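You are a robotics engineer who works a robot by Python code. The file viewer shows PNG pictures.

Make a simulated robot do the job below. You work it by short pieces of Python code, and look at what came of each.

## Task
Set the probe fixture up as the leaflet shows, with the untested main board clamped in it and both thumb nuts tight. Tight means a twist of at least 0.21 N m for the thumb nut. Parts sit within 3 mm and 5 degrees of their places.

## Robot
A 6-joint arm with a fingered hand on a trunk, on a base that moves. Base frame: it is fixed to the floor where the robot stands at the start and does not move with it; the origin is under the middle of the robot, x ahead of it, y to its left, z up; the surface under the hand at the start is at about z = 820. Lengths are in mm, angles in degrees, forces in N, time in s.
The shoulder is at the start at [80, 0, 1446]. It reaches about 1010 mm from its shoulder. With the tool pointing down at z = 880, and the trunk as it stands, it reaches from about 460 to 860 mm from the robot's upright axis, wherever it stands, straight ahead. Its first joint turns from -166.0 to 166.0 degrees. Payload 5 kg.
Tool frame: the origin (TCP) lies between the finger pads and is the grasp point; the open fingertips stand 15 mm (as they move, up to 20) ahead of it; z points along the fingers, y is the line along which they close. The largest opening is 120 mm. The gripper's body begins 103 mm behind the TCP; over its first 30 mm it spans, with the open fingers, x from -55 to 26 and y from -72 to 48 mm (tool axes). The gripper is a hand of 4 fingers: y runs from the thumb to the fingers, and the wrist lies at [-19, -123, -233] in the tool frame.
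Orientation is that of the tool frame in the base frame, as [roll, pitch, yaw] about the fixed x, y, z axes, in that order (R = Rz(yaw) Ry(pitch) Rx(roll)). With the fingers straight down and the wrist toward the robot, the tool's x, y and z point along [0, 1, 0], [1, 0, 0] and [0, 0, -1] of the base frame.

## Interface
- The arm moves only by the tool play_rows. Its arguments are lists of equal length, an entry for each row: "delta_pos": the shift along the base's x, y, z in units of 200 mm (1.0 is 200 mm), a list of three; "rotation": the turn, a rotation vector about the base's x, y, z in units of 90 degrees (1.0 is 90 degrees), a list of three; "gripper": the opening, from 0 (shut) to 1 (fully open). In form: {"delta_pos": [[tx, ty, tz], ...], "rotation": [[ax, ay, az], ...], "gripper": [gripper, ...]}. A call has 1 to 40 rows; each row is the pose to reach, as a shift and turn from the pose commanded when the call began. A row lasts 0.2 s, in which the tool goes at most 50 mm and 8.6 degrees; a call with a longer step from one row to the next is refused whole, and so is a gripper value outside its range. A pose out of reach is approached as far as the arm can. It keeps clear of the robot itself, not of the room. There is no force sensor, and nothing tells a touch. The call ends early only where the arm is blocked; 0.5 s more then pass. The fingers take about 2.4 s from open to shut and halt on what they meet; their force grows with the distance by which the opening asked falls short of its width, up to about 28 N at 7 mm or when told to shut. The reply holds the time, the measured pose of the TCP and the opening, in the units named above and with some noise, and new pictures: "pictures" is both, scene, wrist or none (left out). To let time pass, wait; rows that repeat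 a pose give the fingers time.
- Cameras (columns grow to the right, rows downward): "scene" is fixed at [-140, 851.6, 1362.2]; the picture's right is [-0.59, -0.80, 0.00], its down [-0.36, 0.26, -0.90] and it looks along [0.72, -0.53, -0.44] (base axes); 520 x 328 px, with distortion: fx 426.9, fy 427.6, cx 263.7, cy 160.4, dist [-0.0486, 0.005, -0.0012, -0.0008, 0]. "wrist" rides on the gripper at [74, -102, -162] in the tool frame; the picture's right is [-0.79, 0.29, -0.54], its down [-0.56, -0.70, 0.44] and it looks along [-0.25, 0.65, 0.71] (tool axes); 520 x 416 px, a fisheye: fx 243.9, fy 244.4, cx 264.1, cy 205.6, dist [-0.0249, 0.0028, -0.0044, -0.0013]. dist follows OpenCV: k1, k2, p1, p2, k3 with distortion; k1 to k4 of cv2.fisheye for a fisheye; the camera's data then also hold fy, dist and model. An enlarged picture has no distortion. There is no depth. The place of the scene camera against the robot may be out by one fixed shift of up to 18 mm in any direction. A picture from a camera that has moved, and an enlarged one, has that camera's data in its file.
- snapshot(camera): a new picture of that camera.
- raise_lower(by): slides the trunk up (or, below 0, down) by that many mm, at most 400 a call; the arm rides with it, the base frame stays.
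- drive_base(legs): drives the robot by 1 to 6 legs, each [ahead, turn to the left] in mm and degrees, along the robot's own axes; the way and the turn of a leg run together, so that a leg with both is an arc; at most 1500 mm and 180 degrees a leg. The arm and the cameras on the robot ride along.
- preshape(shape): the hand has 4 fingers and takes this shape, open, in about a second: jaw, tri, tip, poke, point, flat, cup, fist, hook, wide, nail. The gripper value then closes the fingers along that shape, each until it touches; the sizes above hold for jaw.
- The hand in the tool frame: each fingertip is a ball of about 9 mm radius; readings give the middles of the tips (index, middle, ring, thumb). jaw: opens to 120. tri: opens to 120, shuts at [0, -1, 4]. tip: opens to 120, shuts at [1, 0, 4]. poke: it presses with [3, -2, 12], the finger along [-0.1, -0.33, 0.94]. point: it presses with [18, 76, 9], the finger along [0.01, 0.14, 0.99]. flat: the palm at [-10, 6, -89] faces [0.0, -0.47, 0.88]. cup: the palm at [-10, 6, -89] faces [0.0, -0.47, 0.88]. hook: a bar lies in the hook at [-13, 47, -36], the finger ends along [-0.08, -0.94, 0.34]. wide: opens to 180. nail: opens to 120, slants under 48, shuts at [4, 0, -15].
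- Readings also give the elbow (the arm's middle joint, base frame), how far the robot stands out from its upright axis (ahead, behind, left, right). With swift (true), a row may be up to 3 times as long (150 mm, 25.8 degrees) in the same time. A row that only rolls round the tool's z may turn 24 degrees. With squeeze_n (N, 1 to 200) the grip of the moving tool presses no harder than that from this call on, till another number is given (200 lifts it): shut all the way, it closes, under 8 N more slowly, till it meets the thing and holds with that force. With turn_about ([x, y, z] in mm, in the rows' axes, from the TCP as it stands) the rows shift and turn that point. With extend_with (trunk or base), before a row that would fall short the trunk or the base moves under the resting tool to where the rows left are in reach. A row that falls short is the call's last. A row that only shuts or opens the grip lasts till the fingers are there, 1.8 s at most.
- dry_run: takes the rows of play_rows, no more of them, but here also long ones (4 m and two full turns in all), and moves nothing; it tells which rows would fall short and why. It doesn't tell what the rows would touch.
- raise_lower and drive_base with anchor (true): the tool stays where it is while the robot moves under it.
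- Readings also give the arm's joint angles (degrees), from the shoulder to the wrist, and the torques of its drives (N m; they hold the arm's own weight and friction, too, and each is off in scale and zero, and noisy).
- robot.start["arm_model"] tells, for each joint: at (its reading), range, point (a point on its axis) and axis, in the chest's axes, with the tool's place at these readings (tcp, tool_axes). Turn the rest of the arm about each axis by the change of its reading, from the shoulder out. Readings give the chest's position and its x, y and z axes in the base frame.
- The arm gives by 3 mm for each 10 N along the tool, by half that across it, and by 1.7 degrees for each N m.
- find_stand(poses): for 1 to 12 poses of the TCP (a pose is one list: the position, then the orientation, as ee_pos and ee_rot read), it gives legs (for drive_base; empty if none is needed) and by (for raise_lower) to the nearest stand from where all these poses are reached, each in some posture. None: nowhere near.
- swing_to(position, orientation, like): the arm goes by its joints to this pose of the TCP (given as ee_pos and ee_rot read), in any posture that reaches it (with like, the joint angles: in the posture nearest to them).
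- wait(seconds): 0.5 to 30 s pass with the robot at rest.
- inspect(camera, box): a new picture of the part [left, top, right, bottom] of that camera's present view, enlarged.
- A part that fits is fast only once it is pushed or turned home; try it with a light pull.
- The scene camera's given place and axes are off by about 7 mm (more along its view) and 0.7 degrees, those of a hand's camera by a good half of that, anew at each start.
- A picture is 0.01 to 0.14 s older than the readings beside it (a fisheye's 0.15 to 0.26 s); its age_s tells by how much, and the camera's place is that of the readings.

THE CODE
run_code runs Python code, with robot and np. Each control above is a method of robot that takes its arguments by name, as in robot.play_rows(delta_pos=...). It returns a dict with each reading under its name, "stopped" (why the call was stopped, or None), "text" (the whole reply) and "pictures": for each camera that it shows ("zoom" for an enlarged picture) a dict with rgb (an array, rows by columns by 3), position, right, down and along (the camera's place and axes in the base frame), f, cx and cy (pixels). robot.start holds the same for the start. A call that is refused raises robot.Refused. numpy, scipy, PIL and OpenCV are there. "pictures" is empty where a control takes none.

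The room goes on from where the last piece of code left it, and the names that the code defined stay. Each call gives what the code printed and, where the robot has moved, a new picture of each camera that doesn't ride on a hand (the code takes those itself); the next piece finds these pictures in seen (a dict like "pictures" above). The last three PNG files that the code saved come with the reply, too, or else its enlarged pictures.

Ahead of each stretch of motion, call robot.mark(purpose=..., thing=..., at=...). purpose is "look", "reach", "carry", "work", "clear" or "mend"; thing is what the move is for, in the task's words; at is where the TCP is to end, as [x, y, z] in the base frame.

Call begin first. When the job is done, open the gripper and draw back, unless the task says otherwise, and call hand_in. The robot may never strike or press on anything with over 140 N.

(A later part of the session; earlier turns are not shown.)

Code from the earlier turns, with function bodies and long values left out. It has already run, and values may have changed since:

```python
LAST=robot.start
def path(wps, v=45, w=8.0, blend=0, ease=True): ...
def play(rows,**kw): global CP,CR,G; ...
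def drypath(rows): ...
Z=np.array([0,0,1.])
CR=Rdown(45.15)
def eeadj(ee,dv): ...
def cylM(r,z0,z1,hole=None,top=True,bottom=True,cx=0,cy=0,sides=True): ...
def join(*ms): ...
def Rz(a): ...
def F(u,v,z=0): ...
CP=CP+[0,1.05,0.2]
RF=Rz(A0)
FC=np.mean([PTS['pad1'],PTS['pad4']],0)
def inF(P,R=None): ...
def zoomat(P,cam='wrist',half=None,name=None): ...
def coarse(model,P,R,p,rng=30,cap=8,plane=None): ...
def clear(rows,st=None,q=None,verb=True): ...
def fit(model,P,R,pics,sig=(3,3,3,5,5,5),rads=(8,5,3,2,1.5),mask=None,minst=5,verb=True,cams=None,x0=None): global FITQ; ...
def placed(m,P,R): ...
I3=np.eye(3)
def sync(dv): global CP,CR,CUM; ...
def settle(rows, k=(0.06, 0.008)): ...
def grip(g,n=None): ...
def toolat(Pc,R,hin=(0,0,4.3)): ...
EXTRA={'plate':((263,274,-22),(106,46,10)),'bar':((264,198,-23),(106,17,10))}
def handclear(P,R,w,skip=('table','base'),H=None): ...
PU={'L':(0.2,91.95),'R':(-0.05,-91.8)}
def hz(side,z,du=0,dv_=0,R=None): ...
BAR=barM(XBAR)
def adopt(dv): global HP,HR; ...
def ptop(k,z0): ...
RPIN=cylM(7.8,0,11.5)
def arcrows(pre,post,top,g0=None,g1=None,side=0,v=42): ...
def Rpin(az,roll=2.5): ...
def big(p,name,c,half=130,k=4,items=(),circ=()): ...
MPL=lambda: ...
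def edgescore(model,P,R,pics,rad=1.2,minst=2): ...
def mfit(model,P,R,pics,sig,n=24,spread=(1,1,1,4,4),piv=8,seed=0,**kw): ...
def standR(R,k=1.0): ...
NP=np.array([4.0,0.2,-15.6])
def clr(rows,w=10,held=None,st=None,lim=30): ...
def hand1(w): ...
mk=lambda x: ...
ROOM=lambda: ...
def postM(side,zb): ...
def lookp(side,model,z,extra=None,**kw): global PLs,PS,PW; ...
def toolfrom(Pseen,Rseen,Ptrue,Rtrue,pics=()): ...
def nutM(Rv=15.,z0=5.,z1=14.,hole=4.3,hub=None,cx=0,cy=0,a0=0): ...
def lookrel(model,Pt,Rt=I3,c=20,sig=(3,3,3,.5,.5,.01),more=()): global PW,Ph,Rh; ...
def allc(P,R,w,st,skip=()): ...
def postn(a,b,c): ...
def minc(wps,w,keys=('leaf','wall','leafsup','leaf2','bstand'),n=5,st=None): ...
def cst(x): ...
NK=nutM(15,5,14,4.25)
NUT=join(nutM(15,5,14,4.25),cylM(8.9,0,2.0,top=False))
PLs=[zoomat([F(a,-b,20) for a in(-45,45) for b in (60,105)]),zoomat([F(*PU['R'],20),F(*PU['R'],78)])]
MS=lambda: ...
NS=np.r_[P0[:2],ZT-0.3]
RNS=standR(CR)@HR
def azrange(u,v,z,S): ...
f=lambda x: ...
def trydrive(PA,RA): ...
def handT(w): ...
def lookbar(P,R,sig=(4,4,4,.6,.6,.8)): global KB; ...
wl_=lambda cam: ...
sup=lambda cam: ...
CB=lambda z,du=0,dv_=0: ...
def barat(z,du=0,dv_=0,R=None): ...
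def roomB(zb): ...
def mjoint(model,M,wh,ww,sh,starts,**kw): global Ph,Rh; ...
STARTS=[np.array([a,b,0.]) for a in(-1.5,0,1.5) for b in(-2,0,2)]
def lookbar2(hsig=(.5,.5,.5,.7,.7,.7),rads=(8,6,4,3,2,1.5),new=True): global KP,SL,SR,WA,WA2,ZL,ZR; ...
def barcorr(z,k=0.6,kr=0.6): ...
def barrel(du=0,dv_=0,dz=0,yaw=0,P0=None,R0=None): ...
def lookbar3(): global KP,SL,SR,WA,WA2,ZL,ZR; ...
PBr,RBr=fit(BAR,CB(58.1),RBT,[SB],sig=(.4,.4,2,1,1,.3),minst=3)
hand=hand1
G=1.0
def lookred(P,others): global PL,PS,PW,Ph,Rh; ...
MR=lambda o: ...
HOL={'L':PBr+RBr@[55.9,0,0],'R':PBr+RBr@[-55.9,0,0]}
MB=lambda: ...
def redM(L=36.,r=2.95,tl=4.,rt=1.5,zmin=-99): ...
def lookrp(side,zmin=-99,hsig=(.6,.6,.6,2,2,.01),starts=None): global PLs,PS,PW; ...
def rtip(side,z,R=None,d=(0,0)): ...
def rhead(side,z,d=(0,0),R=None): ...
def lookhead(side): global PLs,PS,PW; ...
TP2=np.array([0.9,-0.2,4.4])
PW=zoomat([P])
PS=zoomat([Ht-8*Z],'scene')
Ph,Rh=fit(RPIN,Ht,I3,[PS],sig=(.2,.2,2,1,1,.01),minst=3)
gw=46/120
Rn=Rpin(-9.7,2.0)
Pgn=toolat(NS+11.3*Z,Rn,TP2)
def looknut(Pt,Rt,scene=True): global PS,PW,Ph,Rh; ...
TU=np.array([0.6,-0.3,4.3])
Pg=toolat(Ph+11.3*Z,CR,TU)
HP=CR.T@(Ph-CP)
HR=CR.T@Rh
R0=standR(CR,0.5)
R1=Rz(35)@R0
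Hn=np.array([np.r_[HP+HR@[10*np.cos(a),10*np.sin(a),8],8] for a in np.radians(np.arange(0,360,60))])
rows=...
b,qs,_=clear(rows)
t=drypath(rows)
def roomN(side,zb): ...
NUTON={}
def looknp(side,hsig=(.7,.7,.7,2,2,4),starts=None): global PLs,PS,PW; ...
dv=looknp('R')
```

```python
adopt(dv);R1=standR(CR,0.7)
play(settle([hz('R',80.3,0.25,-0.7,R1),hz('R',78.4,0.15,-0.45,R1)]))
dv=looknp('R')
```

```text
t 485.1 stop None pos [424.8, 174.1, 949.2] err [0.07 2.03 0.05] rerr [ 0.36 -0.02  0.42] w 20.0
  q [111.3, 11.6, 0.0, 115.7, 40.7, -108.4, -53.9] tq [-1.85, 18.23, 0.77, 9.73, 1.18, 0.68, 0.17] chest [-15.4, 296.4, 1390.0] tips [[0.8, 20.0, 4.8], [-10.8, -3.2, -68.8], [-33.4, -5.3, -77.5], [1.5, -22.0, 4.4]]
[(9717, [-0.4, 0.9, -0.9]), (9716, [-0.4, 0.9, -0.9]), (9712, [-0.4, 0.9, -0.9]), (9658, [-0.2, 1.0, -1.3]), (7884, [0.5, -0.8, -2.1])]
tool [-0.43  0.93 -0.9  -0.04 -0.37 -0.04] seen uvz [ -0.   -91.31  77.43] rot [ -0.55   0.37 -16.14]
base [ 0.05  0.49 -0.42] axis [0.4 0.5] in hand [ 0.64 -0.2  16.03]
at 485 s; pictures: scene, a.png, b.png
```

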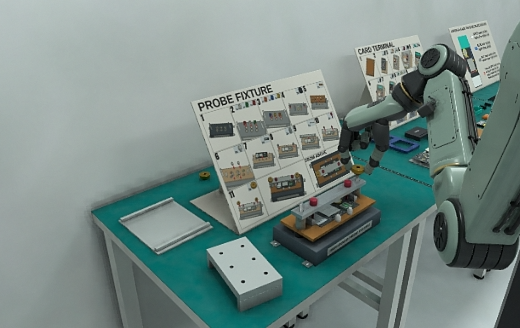

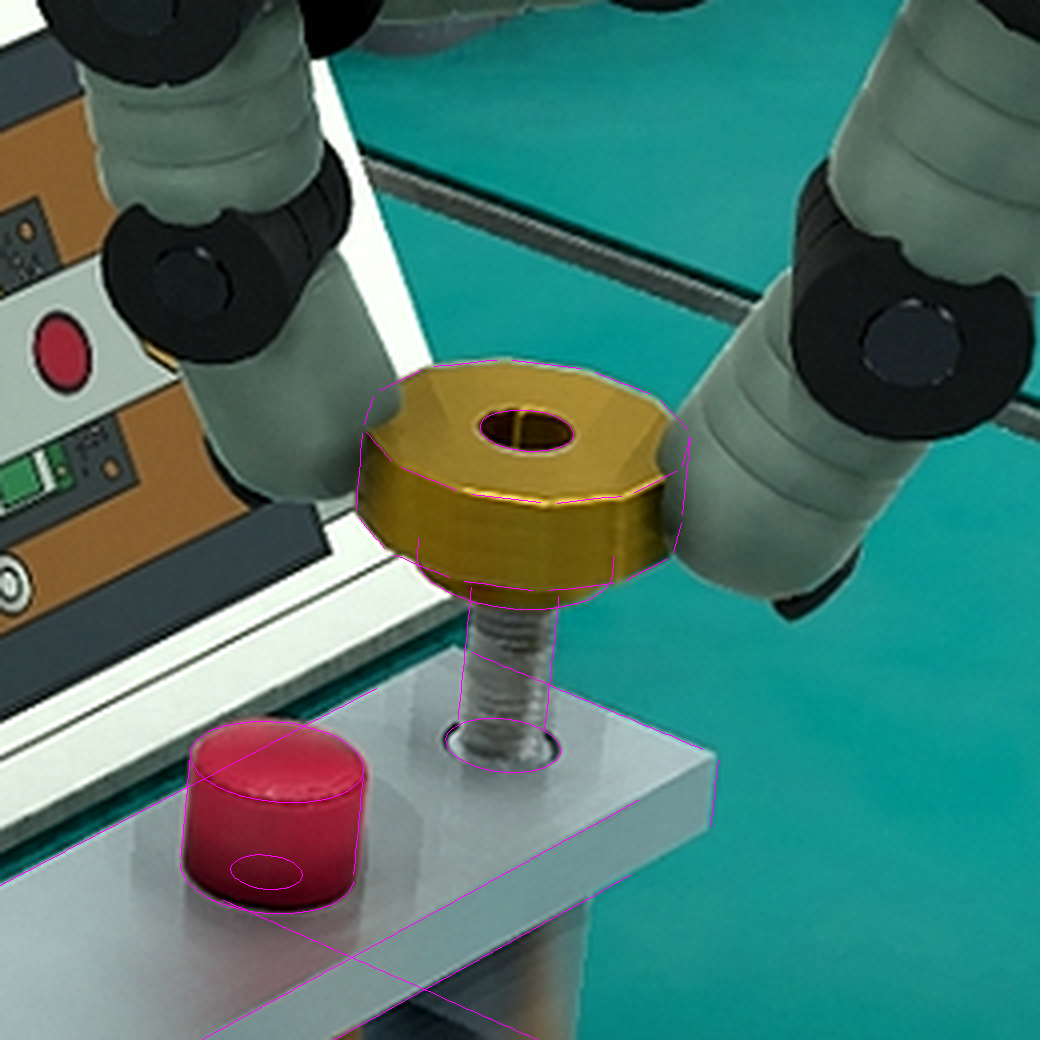

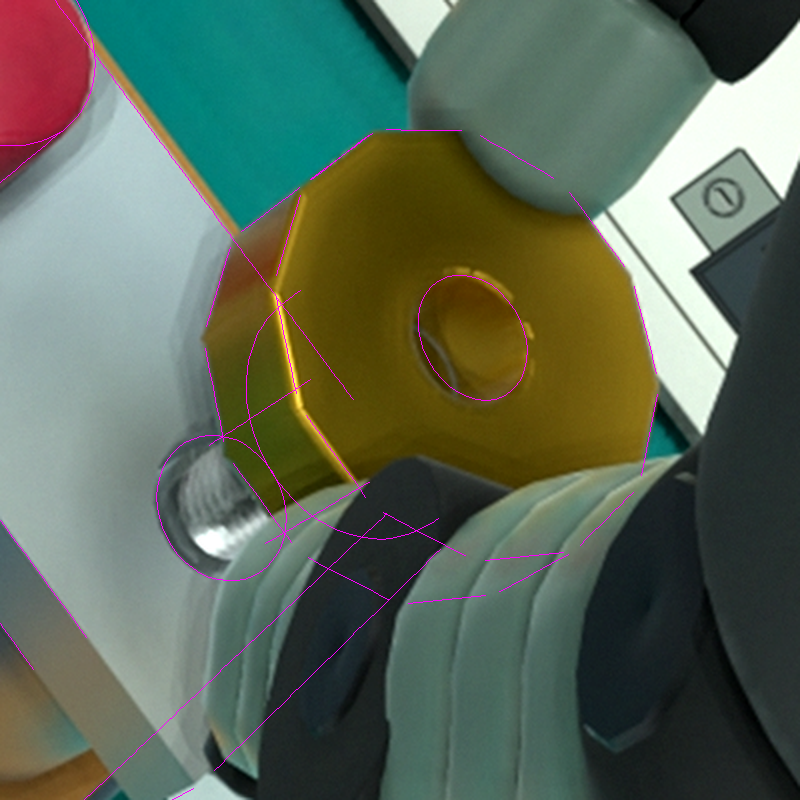

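```python
adopt(dv)
play(settle([hz('R',76.2,0,0.3),hz('R',74.9,0,0.3)]))
dv=looknp('R',starts=[np.array([0,0,z]) for z in(-1,0,1,2)]+STARTS[1::2])
```

```text
t 486.0 stop None pos [424.2, 173.5, 946.8] err [-0.07  0.69  1.08] rerr [0.31 0.3  0.56] w 20.1
  q [111.3, 11.5, 0.0, 115.6, 40.6, -108.2, -54.1] tq [-2.04, 17.62, 0.71, 9.63, 1.29, 0.6, 0.2] chest [-15.5, 296.3, 1390.0] tips [[0.8, 20.0, 4.8], [-10.8, -3.2, -68.8], [-33.4, -5.3, -77.5], [1.5, -22.0, 4.4]]
[(9537, [0.2, -0.1, 1.5]), (9533, [0.2, -0.1, 1.5]), (9531, [0.2, -0.1, 1.5]), (9529, [0.2, -0.1, 1.5]), (9525, [0.2, -0.1, 1.5])]
tool [ 0.16 -0.09  1.48 -0.05 -0.14 -0.01] seen uvz [ -0.04 -91.43  76.47] rot [ -2.01  -0.73 -17.6 ]
base [ 0.01  0.37 -1.38] axis [-0.4  2.1] in hand [ 0.89 -0.28 15.94]
at 486 s; pictures: scene, a.png, b.png
```

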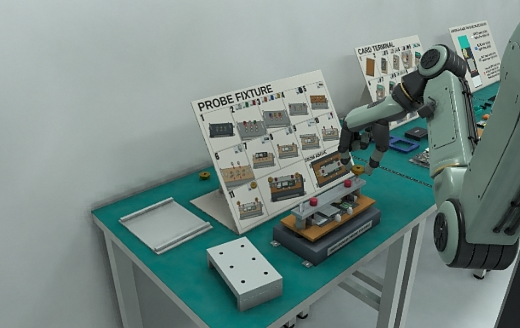

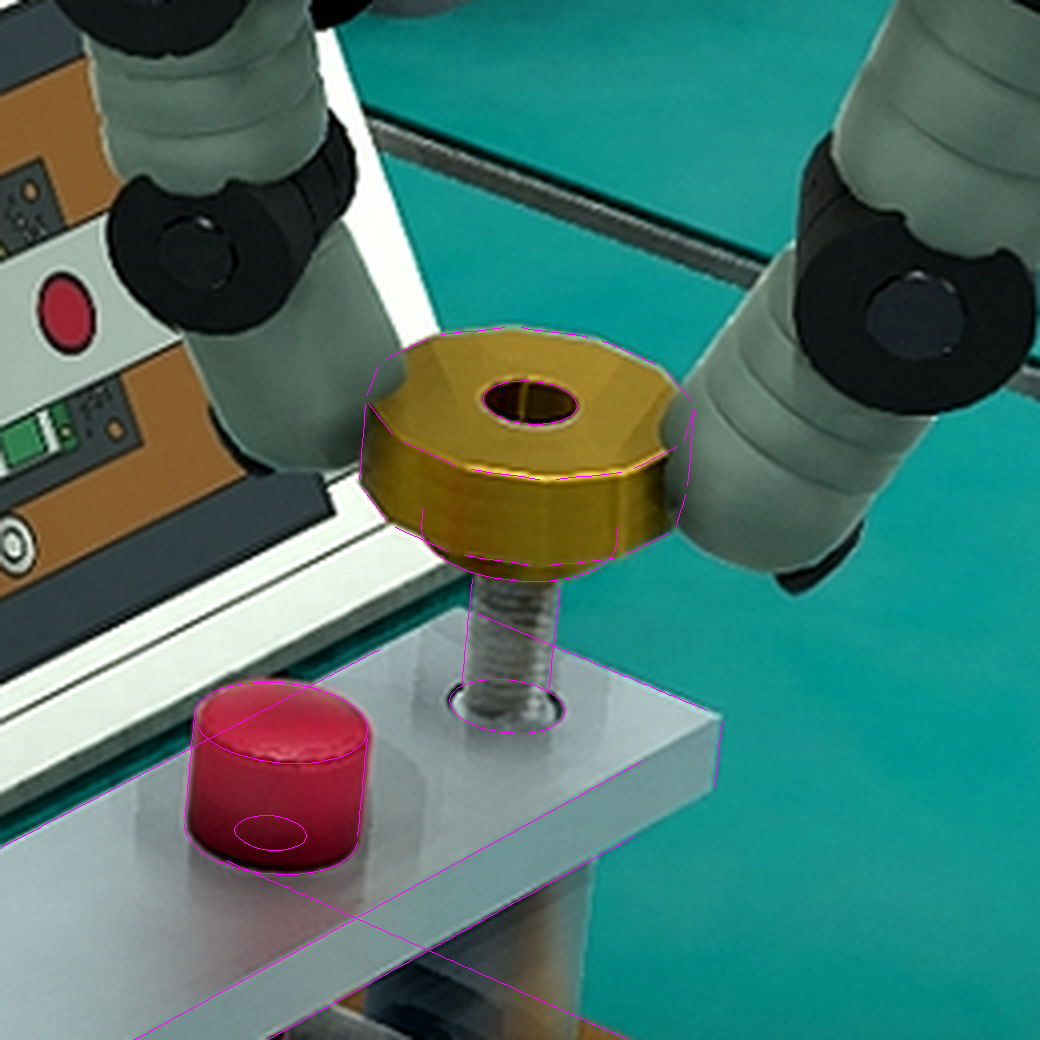

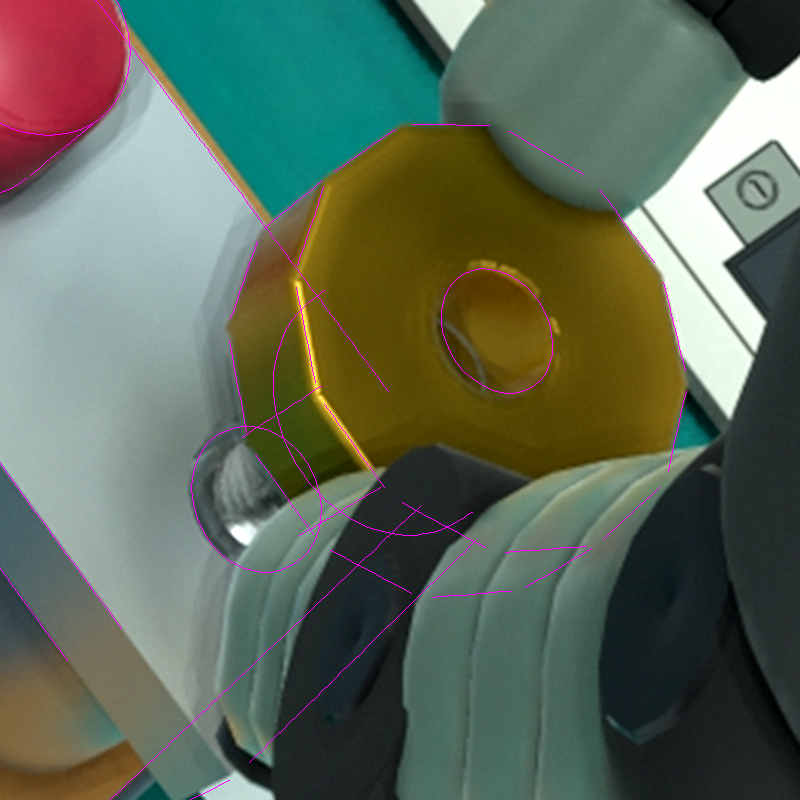

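```python
d_=dv.copy();d_[2]=0;sync(d_);Pe,Re=eeadj((CP,CR),np.r_[0,0,dv[2],0,0,0]);HP=Re.T@(Ph-Pe);HR=Re.T@Rh
def turnrows(side,deg,dz,step=8.,g=0,P0=None,R0=None,cen=0):
    P0=CP if P0 is None else P0;R0=CR if R0 is None else R0;C=F(*PU[side],0);n=int(np.ceil(abs(deg)/step));out=[]
    for k in range(1,n+1):
        s=k/n;D=Rz(deg*s);out.append((C+D@(P0-C)+dz*s*Z,D@R0,g))
    return out
rows=turnrows('R',-112,-1.0);print(drypath(rows))
robot.mark(purpose='work',thing='first thumb nut: screw it onto the right post',at=[float(x) for x in rows[-1][0]])
play(settle(rows,k=(0.2,0.03)))
dv=looknp('R',hsig=(1,1,1,2,2,5),starts=[np.array([0,0,z]) for z in(0,1,2)]+[s+[0,0,1] for s in STARTS])
```

```text
every row is in reach
t 489.4 stop None pos [423.6, 174.0, 944.9] err [-0.74  0.31  0.18] rerr [ 0.52 -0.76  0.38] w 18.6
  q [78.3, 6.8, 0.0, 121.7, -40.0, -108.5, 51.2] tq [-1.91, 15.92, 0.76, 9.36, -0.67, 0.71, 0.12] chest [-16.0, 296.3, 1390.0] tips [[0.8, 20.0, 4.8], [-10.8, -3.2, -68.8], [-33.4, -5.3, -77.5], [1.5, -22.0, 4.4]]
[(8683, [0.8, 0.8, -0.5]), (8622, [0.8, 0.8, -0.5]), (8528, [0.9, 1.1, -0.0]), (6307, [1.0, -1.4, -0.9]), (4692, [-0.3, 1.3, -0.4])]
tool [ 0.82  0.82 -0.51  0.38 -1.13  0.81] seen uvz [  0.49 -91.2   73.84] rot [  -6.98    1.24 -126.13]
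base [ 0.54  0.6  -4.01] axis [5.5 1.7] in hand [-0.13 -0.25 15.59]
at 489 s; pictures: scene, a.png, b.png
```

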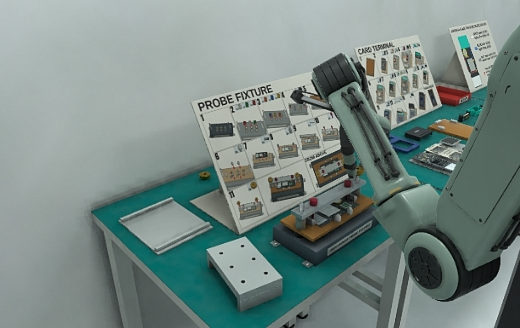

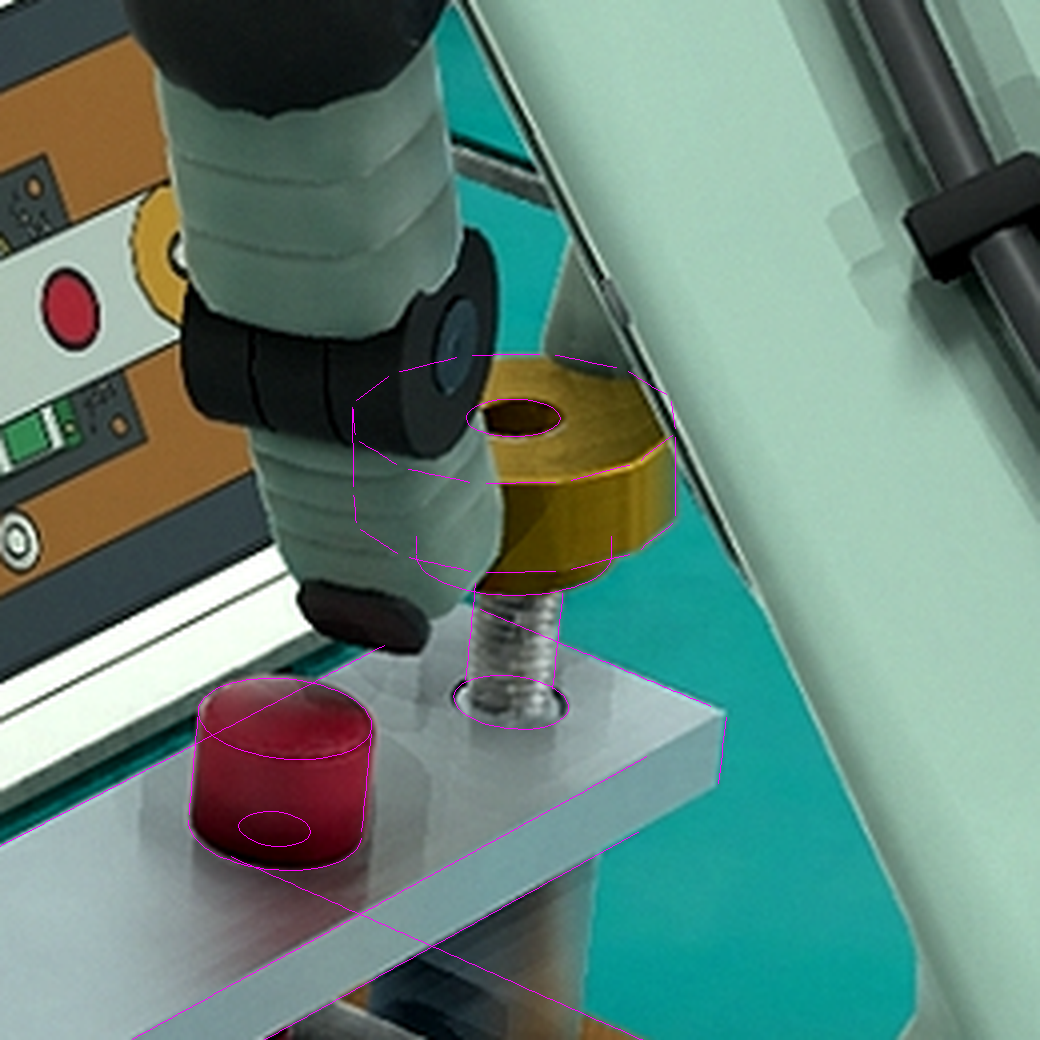

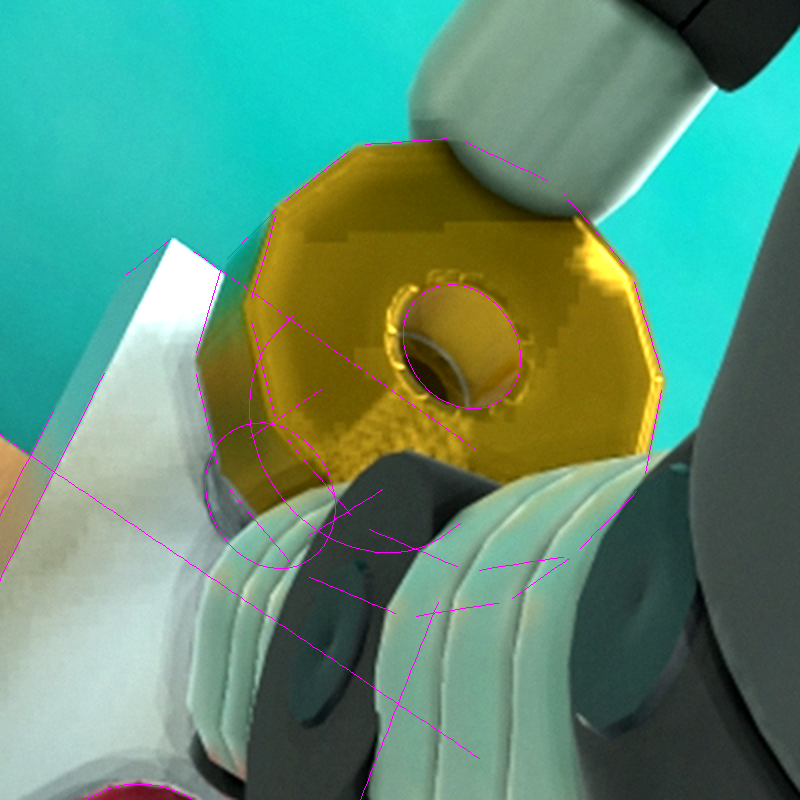

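```python
adopt(dv)
e=CP+RF@[-1.2,-0.7,-2.0]
play(settle([((CP+e)/2+0.5*Z,CR,0),(e,CR,0)]))
dv=looknp('R',hsig=(1,1,1,4,4,5),starts=[np.array([0,0,z]) for z in(0,1,2)]+STARTS)
```

```text
t 490.2 stop None pos [421.3, 173.8, 942.3] err [-2.74  0.11  0.09] rerr [ 0.31  0.6  -0.33] w 18.6
  q [78.5, 6.4, 0.0, 121.7, -39.8, -108.2, 51.2] tq [-2.04, 15.35, 0.96, 10.11, -1.05, 0.81, 0.18] chest [-15.5, 296.4, 1390.0] tips [[0.8, 20.0, 4.8], [-10.8, -3.2, -68.8], [-33.4, -5.3, -77.5], [1.5, -22.0, 4.4]]
[(8294, [-0.3, 0.2, -0.3]), (8267, [-0.3, 0.1, -0.4]), (8265, [-0.3, 0.1, -0.4]), (8264, [-0.3, 0.1, -0.4]), (8259, [-0.3, 0.1, -0.4])]
tool [-0.32  0.24 -0.26  0.24  0.3  -0.45] seen uvz [  0.05 -91.27  71.29] rot [  -2.56    0.38 -128.85]
base [ 0.1   0.53 -6.56] axis [2.  0.6] in hand [ 1.   -0.49 15.86]
at 490 s; pictures: scene, a.png, b.png
```

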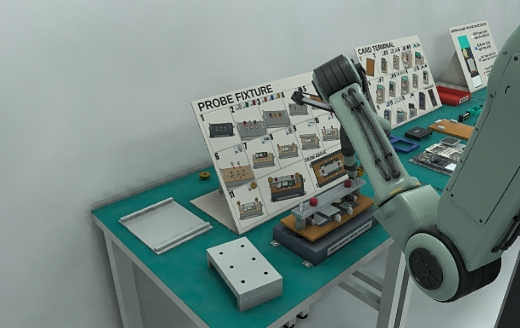

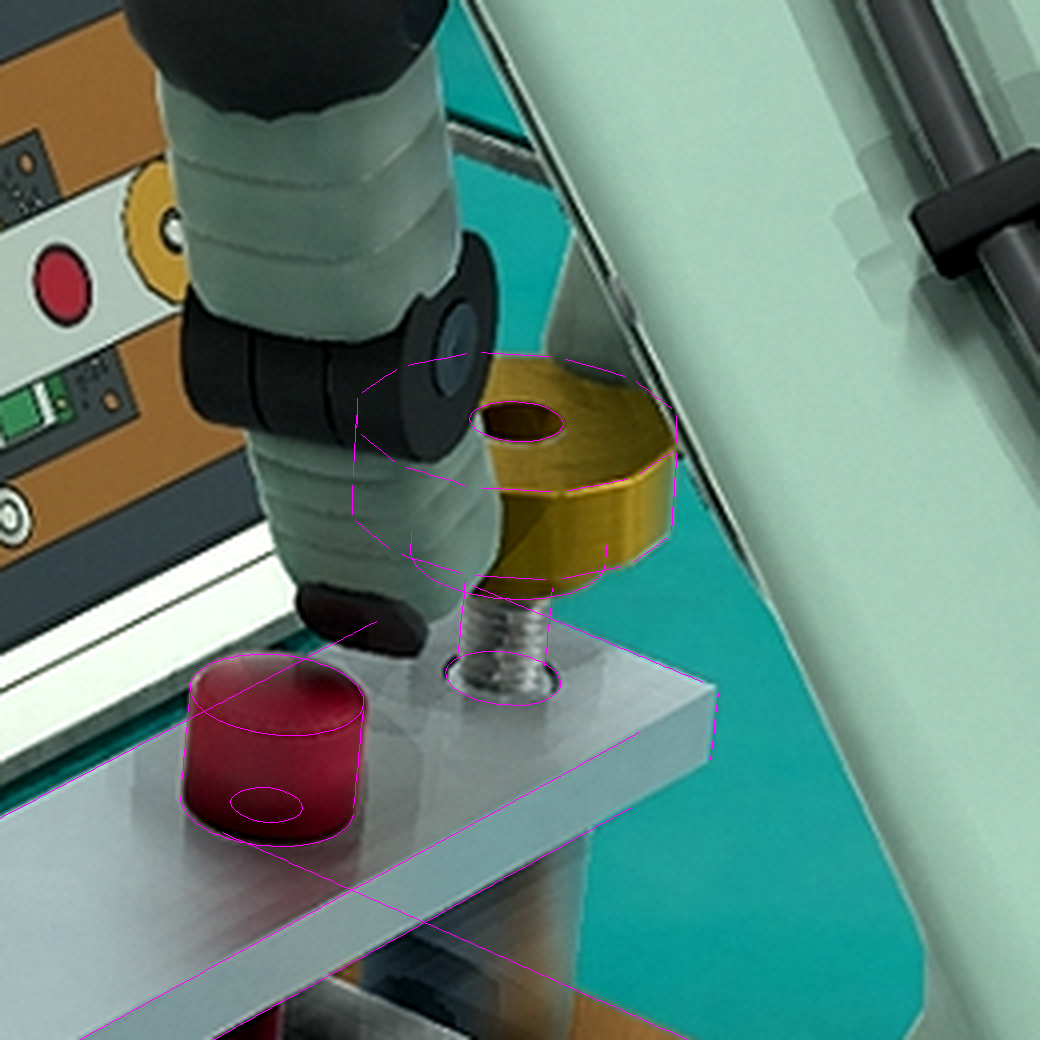

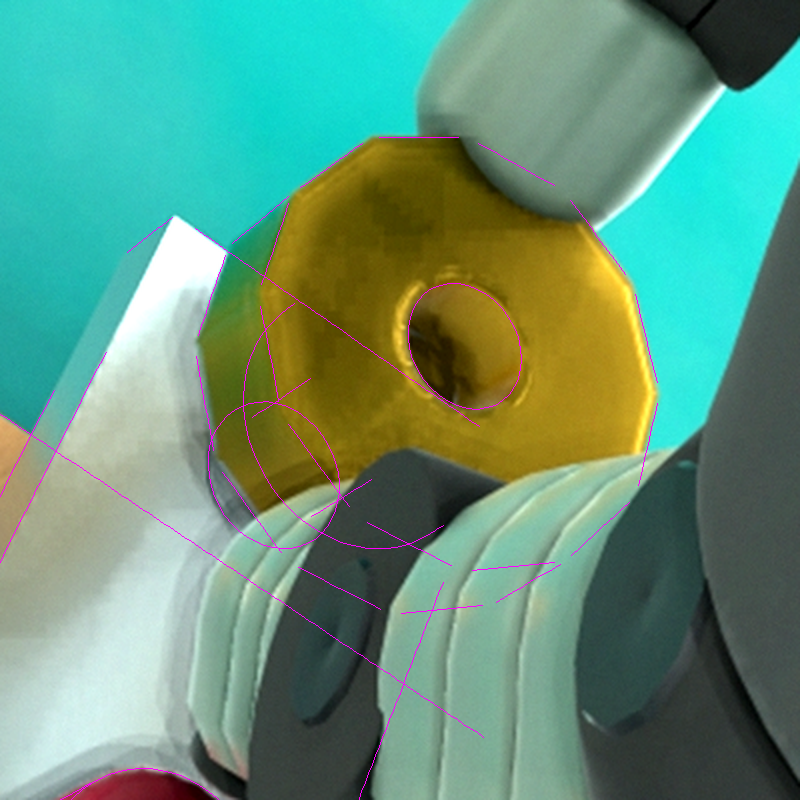

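```python
import inspect as _i
dv=looknp('R')
```

```text
[(8306, [-0.3, 0.2, -0.2]), (8284, [-0.3, 0.1, -0.4]), (8283, [-0.3, 0.1, -0.4]), (6009, [-0.2, 2.3, 0.9]), (5959, [-0.1, -0.1, -0.9])]
tool [-0.31  0.24 -0.24  0.24  0.3  -0.45] seen uvz [ -0.13 -91.32  71.24] rot [  -3.33    0.78 -128.82]
base [-0.08  0.48 -6.61] axis [2.7 0.6] in hand [ 0.82 -0.45 15.93]
at 490 s; pictures: a.png, b.png
```

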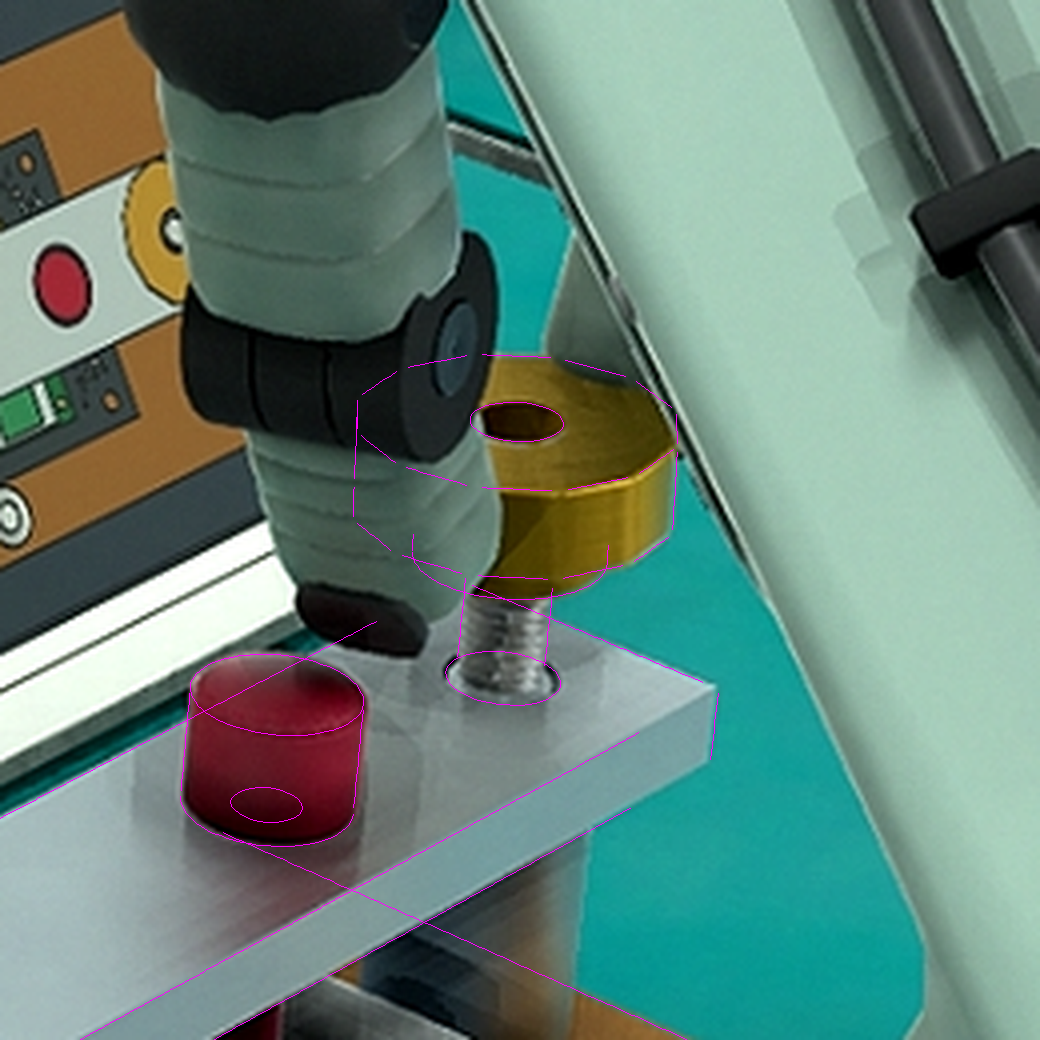

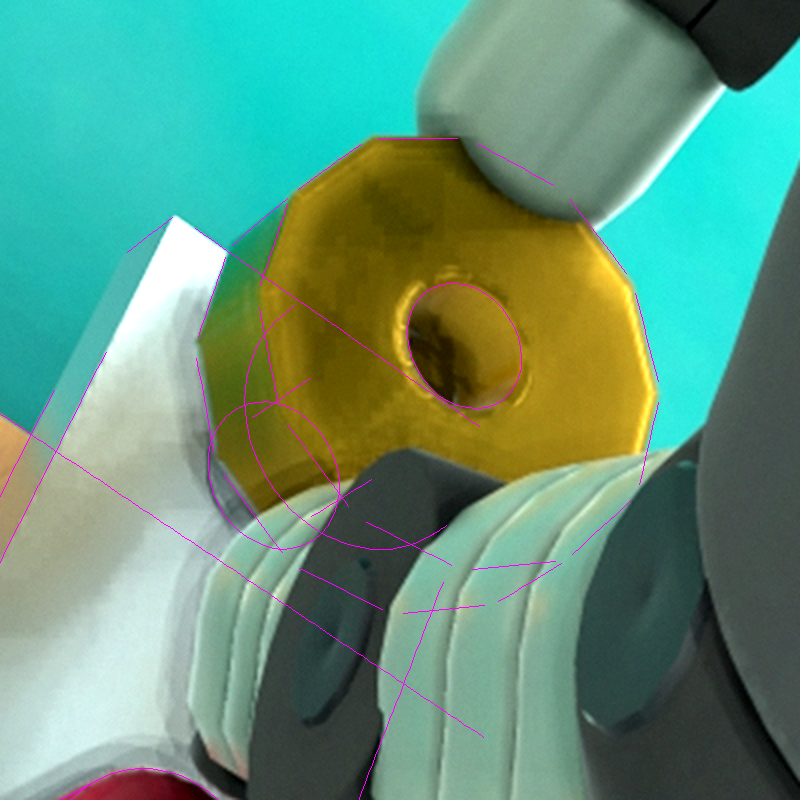

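```python
adopt(dv)
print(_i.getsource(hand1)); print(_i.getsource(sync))
for w in [18.6,24,30,36,42]:
    H=hand(w);W=H[:,:3]@CR.T+CP;i=np.argsort(W[:,2]-H[:,3])[:3]
    print(w,[( (RF.T@(W[k]-FC)).round(1).tolist(),H[k,3]) for k in i],{k:v for k,v in handclear(CP,CR,w).items() if v<15})
import linecache,re
ks=sorted([k for k in linecache.cache if k.startswith('code')],key=lambda s:int(re.sub(r'\D','',s) or 0))
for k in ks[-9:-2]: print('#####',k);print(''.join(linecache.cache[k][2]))
```

```text
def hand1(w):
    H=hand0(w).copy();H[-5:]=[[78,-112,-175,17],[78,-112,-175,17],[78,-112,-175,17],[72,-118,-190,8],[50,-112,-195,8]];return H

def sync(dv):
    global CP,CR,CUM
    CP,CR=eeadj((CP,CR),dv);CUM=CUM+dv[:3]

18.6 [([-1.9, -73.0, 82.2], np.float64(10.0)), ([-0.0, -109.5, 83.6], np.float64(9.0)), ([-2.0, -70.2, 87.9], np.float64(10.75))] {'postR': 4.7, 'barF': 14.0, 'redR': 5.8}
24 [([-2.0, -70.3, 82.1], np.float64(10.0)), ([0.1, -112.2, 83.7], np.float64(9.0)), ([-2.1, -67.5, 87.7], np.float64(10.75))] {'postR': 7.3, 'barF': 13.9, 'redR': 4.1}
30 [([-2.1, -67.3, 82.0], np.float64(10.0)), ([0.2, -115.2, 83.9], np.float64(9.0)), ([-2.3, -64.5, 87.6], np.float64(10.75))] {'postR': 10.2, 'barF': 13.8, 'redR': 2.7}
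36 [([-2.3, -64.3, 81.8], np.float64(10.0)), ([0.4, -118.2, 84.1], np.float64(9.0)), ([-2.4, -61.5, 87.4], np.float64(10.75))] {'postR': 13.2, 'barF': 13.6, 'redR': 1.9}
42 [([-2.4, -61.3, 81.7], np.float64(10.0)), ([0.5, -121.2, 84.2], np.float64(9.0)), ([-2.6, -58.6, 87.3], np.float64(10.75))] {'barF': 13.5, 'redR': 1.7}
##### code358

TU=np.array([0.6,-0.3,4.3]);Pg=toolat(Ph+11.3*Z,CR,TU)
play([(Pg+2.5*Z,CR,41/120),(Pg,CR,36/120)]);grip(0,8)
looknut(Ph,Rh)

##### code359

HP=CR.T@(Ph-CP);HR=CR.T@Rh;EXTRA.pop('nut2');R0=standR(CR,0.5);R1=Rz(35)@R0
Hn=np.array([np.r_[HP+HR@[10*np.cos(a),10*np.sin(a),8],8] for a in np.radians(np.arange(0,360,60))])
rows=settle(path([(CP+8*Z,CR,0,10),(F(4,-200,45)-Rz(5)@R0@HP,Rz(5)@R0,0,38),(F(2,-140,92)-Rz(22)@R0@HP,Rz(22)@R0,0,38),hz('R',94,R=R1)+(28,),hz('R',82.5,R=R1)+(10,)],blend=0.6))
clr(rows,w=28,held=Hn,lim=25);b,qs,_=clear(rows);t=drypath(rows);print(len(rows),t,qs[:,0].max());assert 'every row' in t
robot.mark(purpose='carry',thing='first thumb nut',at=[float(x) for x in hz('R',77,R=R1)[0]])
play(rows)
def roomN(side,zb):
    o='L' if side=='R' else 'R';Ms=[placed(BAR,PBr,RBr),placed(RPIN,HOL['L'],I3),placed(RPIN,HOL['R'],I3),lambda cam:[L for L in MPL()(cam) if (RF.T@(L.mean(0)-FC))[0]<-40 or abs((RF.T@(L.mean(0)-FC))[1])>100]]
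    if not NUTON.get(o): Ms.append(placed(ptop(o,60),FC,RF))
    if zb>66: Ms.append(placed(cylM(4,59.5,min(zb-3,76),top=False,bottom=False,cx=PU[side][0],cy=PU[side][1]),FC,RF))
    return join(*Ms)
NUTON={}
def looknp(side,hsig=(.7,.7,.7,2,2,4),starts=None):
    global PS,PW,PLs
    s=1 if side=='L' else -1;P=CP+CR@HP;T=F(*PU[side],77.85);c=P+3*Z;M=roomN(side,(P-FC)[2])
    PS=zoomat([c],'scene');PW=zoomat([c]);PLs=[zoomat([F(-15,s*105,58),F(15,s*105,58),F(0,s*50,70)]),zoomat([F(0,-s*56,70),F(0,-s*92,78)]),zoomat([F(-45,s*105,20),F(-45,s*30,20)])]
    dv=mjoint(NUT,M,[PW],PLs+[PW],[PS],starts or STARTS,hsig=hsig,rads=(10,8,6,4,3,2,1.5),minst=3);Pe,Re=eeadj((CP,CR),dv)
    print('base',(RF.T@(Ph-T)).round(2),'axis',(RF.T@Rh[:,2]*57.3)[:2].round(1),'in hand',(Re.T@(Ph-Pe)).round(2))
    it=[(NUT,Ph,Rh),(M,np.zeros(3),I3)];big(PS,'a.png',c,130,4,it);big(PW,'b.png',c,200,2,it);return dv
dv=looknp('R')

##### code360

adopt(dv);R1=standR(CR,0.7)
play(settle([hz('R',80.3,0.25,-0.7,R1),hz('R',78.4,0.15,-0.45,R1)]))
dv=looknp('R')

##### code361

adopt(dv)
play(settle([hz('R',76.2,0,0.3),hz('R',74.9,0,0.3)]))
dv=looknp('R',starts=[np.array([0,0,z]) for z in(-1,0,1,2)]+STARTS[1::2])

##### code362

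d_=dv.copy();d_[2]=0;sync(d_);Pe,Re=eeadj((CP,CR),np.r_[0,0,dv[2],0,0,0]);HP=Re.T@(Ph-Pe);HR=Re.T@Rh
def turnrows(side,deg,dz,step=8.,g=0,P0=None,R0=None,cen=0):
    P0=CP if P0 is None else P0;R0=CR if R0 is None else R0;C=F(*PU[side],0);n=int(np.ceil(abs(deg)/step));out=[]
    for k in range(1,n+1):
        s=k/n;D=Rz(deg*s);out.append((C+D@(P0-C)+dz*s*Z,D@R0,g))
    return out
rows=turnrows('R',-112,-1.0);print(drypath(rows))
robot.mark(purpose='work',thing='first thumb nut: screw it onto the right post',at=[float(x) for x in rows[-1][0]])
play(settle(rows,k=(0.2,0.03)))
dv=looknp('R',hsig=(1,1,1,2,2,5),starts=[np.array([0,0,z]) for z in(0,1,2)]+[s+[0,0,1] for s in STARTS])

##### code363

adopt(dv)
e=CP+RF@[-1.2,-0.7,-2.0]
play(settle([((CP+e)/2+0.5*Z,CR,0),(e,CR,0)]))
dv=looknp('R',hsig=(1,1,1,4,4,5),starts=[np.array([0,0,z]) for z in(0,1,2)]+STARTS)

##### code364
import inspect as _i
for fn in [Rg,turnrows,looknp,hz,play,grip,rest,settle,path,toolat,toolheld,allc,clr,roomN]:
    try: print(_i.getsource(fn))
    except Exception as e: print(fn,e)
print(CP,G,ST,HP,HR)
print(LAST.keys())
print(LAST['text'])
at 490 s; pictures: none, as the robot has not moved
```

```python
Pu=CP+1.0*Z
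rows=turnrows('R',112,0,g=40/120,P0=Pu);print(drypath([(Pu,CR,40/120)]+rows));clr(rows,w=40,lim=12)
robot.mark(purpose='work',thing='first thumb nut: let it settle on the right post and swing back for the next turn',at=[float(x) for x in rows[-1][0]])
play([(CP,CR,30/120),(Pu,CR,40/120)]+settle(rows,k=(0.2,0.03)))
c=F(*PU['R'],68);PS=zoomat([c],'scene');PW=zoomat([c]);big(PS,'a.png',c,130,4);big(PW,'b.png',c,200,2)
```

```text
every row is in reach
{'redR': (2.2, 0, 15)}
t 494.8 stop None pos [423.6, 171.1, 943.9] err [-0.84 -0.96  0.94] rerr [-0.08 -0.03  0.32] w 39.6
  q [111.3, 11.5, 0.0, 115.2, 40.5, -108.2, -54.5] tq [-1.36, 17.05, 0.56, 9.05, 1.2, 0.69, 0.22] chest [-15.4, 296.3, 1390.0] tips [[-0.1, 29.4, 5.5], [-11.6, -4.4, -56.0], [-33.3, -8.4, -64.5], [0.2, -29.4, 4.0]]
at 495 s; pictures: scene, a.png, b.png
```

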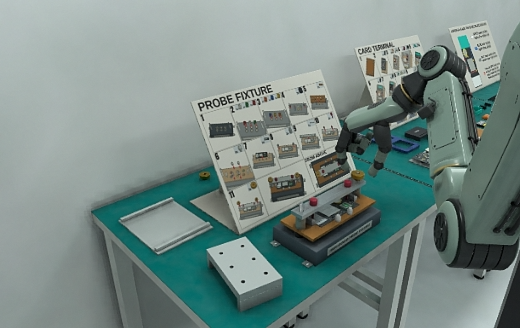

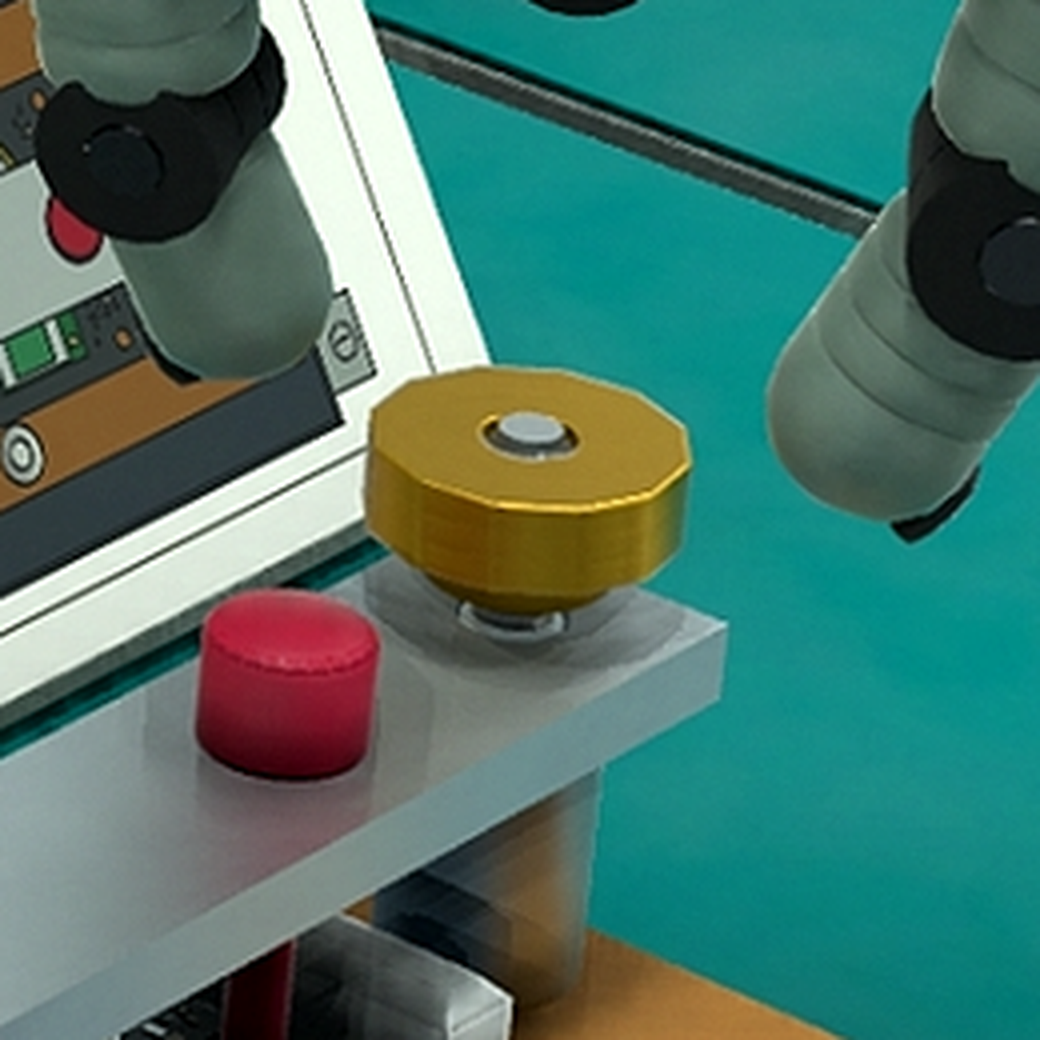

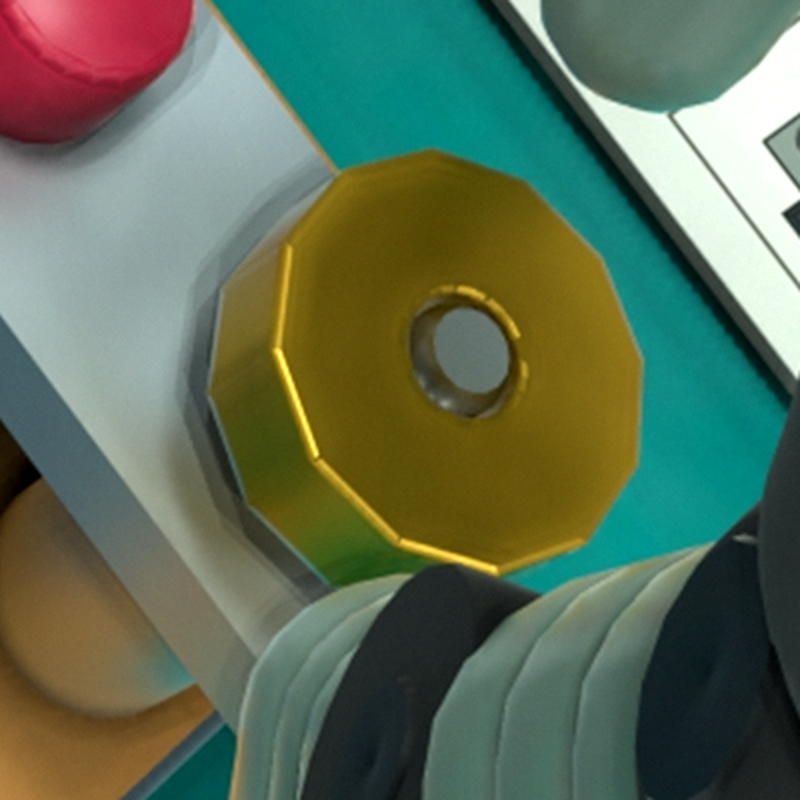

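```python
def lookon(side,zb,show_=True,angs=(0,10,20)):
    # nut on the post (free or gripped): fit its height and angle with both cameras, and the tool's error
    global PS,PW,PLs,NZ,NA,NP,NR
    s=1 if side=='L' else -1;P=F(*PU[side],zb);c=P+9*Z;M=roomN(side,0)
    PS=zoomat([c],'scene');PW=zoomat([c]);PLs=[zoomat([F(-15,s*105,58),F(15,s*105,58),F(0,s*50,70)]),zoomat([F(0,-s*56,70),F(0,-s*92,78)]),zoomat([F(-45,s*105,20),F(-45,s*30,20)])]
    out=[]
    for a in angs:
        for dz in(-1,0,1):
            P2,R2=fit(NK,P+dz*Z,RF@Rz(a),[PS],sig=(.4,.4,3,1,1,10),rads=(6,4,3,2,1.5),minst=2,verb=False);out.append((edgescore(NK,P2,R2,[PS]),P2,R2))
    out.sort(key=lambda o:-o[0]);_,NP,NR=out[0];NZ=(NP-FC)[2];m=RF.T@NR;NA=np.degrees(np.arctan2(m[1,0],m[0,0]))%30
    print('scene: uvz',(RF.T@(NP-F(*PU[side],0))).round(2),'ang',round(NA,1),'axis',(m[:2,2]*57.3).round(1))
    global HP,HR
    HP=CR.T@(NP-CP);HR=CR.T@NR
    dv=mjoint(NK,M,[PW],PLs+[PW],[PS],STARTS,hsig=(2,2,2,1,1,3),rads=(10,8,6,4,3,2,1.5),minst=3);NP,NR=Ph,Rh;NZ=(NP-FC)[2];m=RF.T@NR;NA=np.degrees(np.arctan2(m[1,0],m[0,0]))%30
    Pe,Re=eeadj((CP,CR),dv);print('both: uvz',(RF.T@(NP-F(*PU[side],0))).round(2),'ang',round(NA,1),'axis',(m[:2,2]*57.3).round(1),'in hand',(Re.T@(NP-Pe)).round(2))
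    if show_:
        it=[(NK,NP,NR),(M,np.zeros(3),I3)];big(PS,'a.png',c,130,4,it);big(PW,'b.png',c,200,2,it)
    return dv
dv=lookon('R',63)
print(LAST["joints allow a turn about the tool's z of"])
```

```text
scene: uvz [-0.06 -0.05 63.14] ang 23.8 axis [-0.2  0.3]
[(9899, [-0.8, -0.3, 1.0]), (9895, [-0.8, -0.3, 1.0]), (9893, [-0.8, -0.3, 1.0]), (9890, [-0.8, -0.3, 1.0]), (9495, [1.0, -0.0, -1.6])]
tool [-0.83 -0.32  1.04 -0.51 -0.5  -0.57] seen uvz [  0.02 -92.19  62.95] rot [-0.42  0.23 24.08]
both: uvz [ 0.07 -0.39 62.95] ang 24.1 axis [0.1 0.5] in hand [ 0.69  0.2  26.31]
[120.0, -10.0]
at 495 s; pictures: a.png, b.png
```

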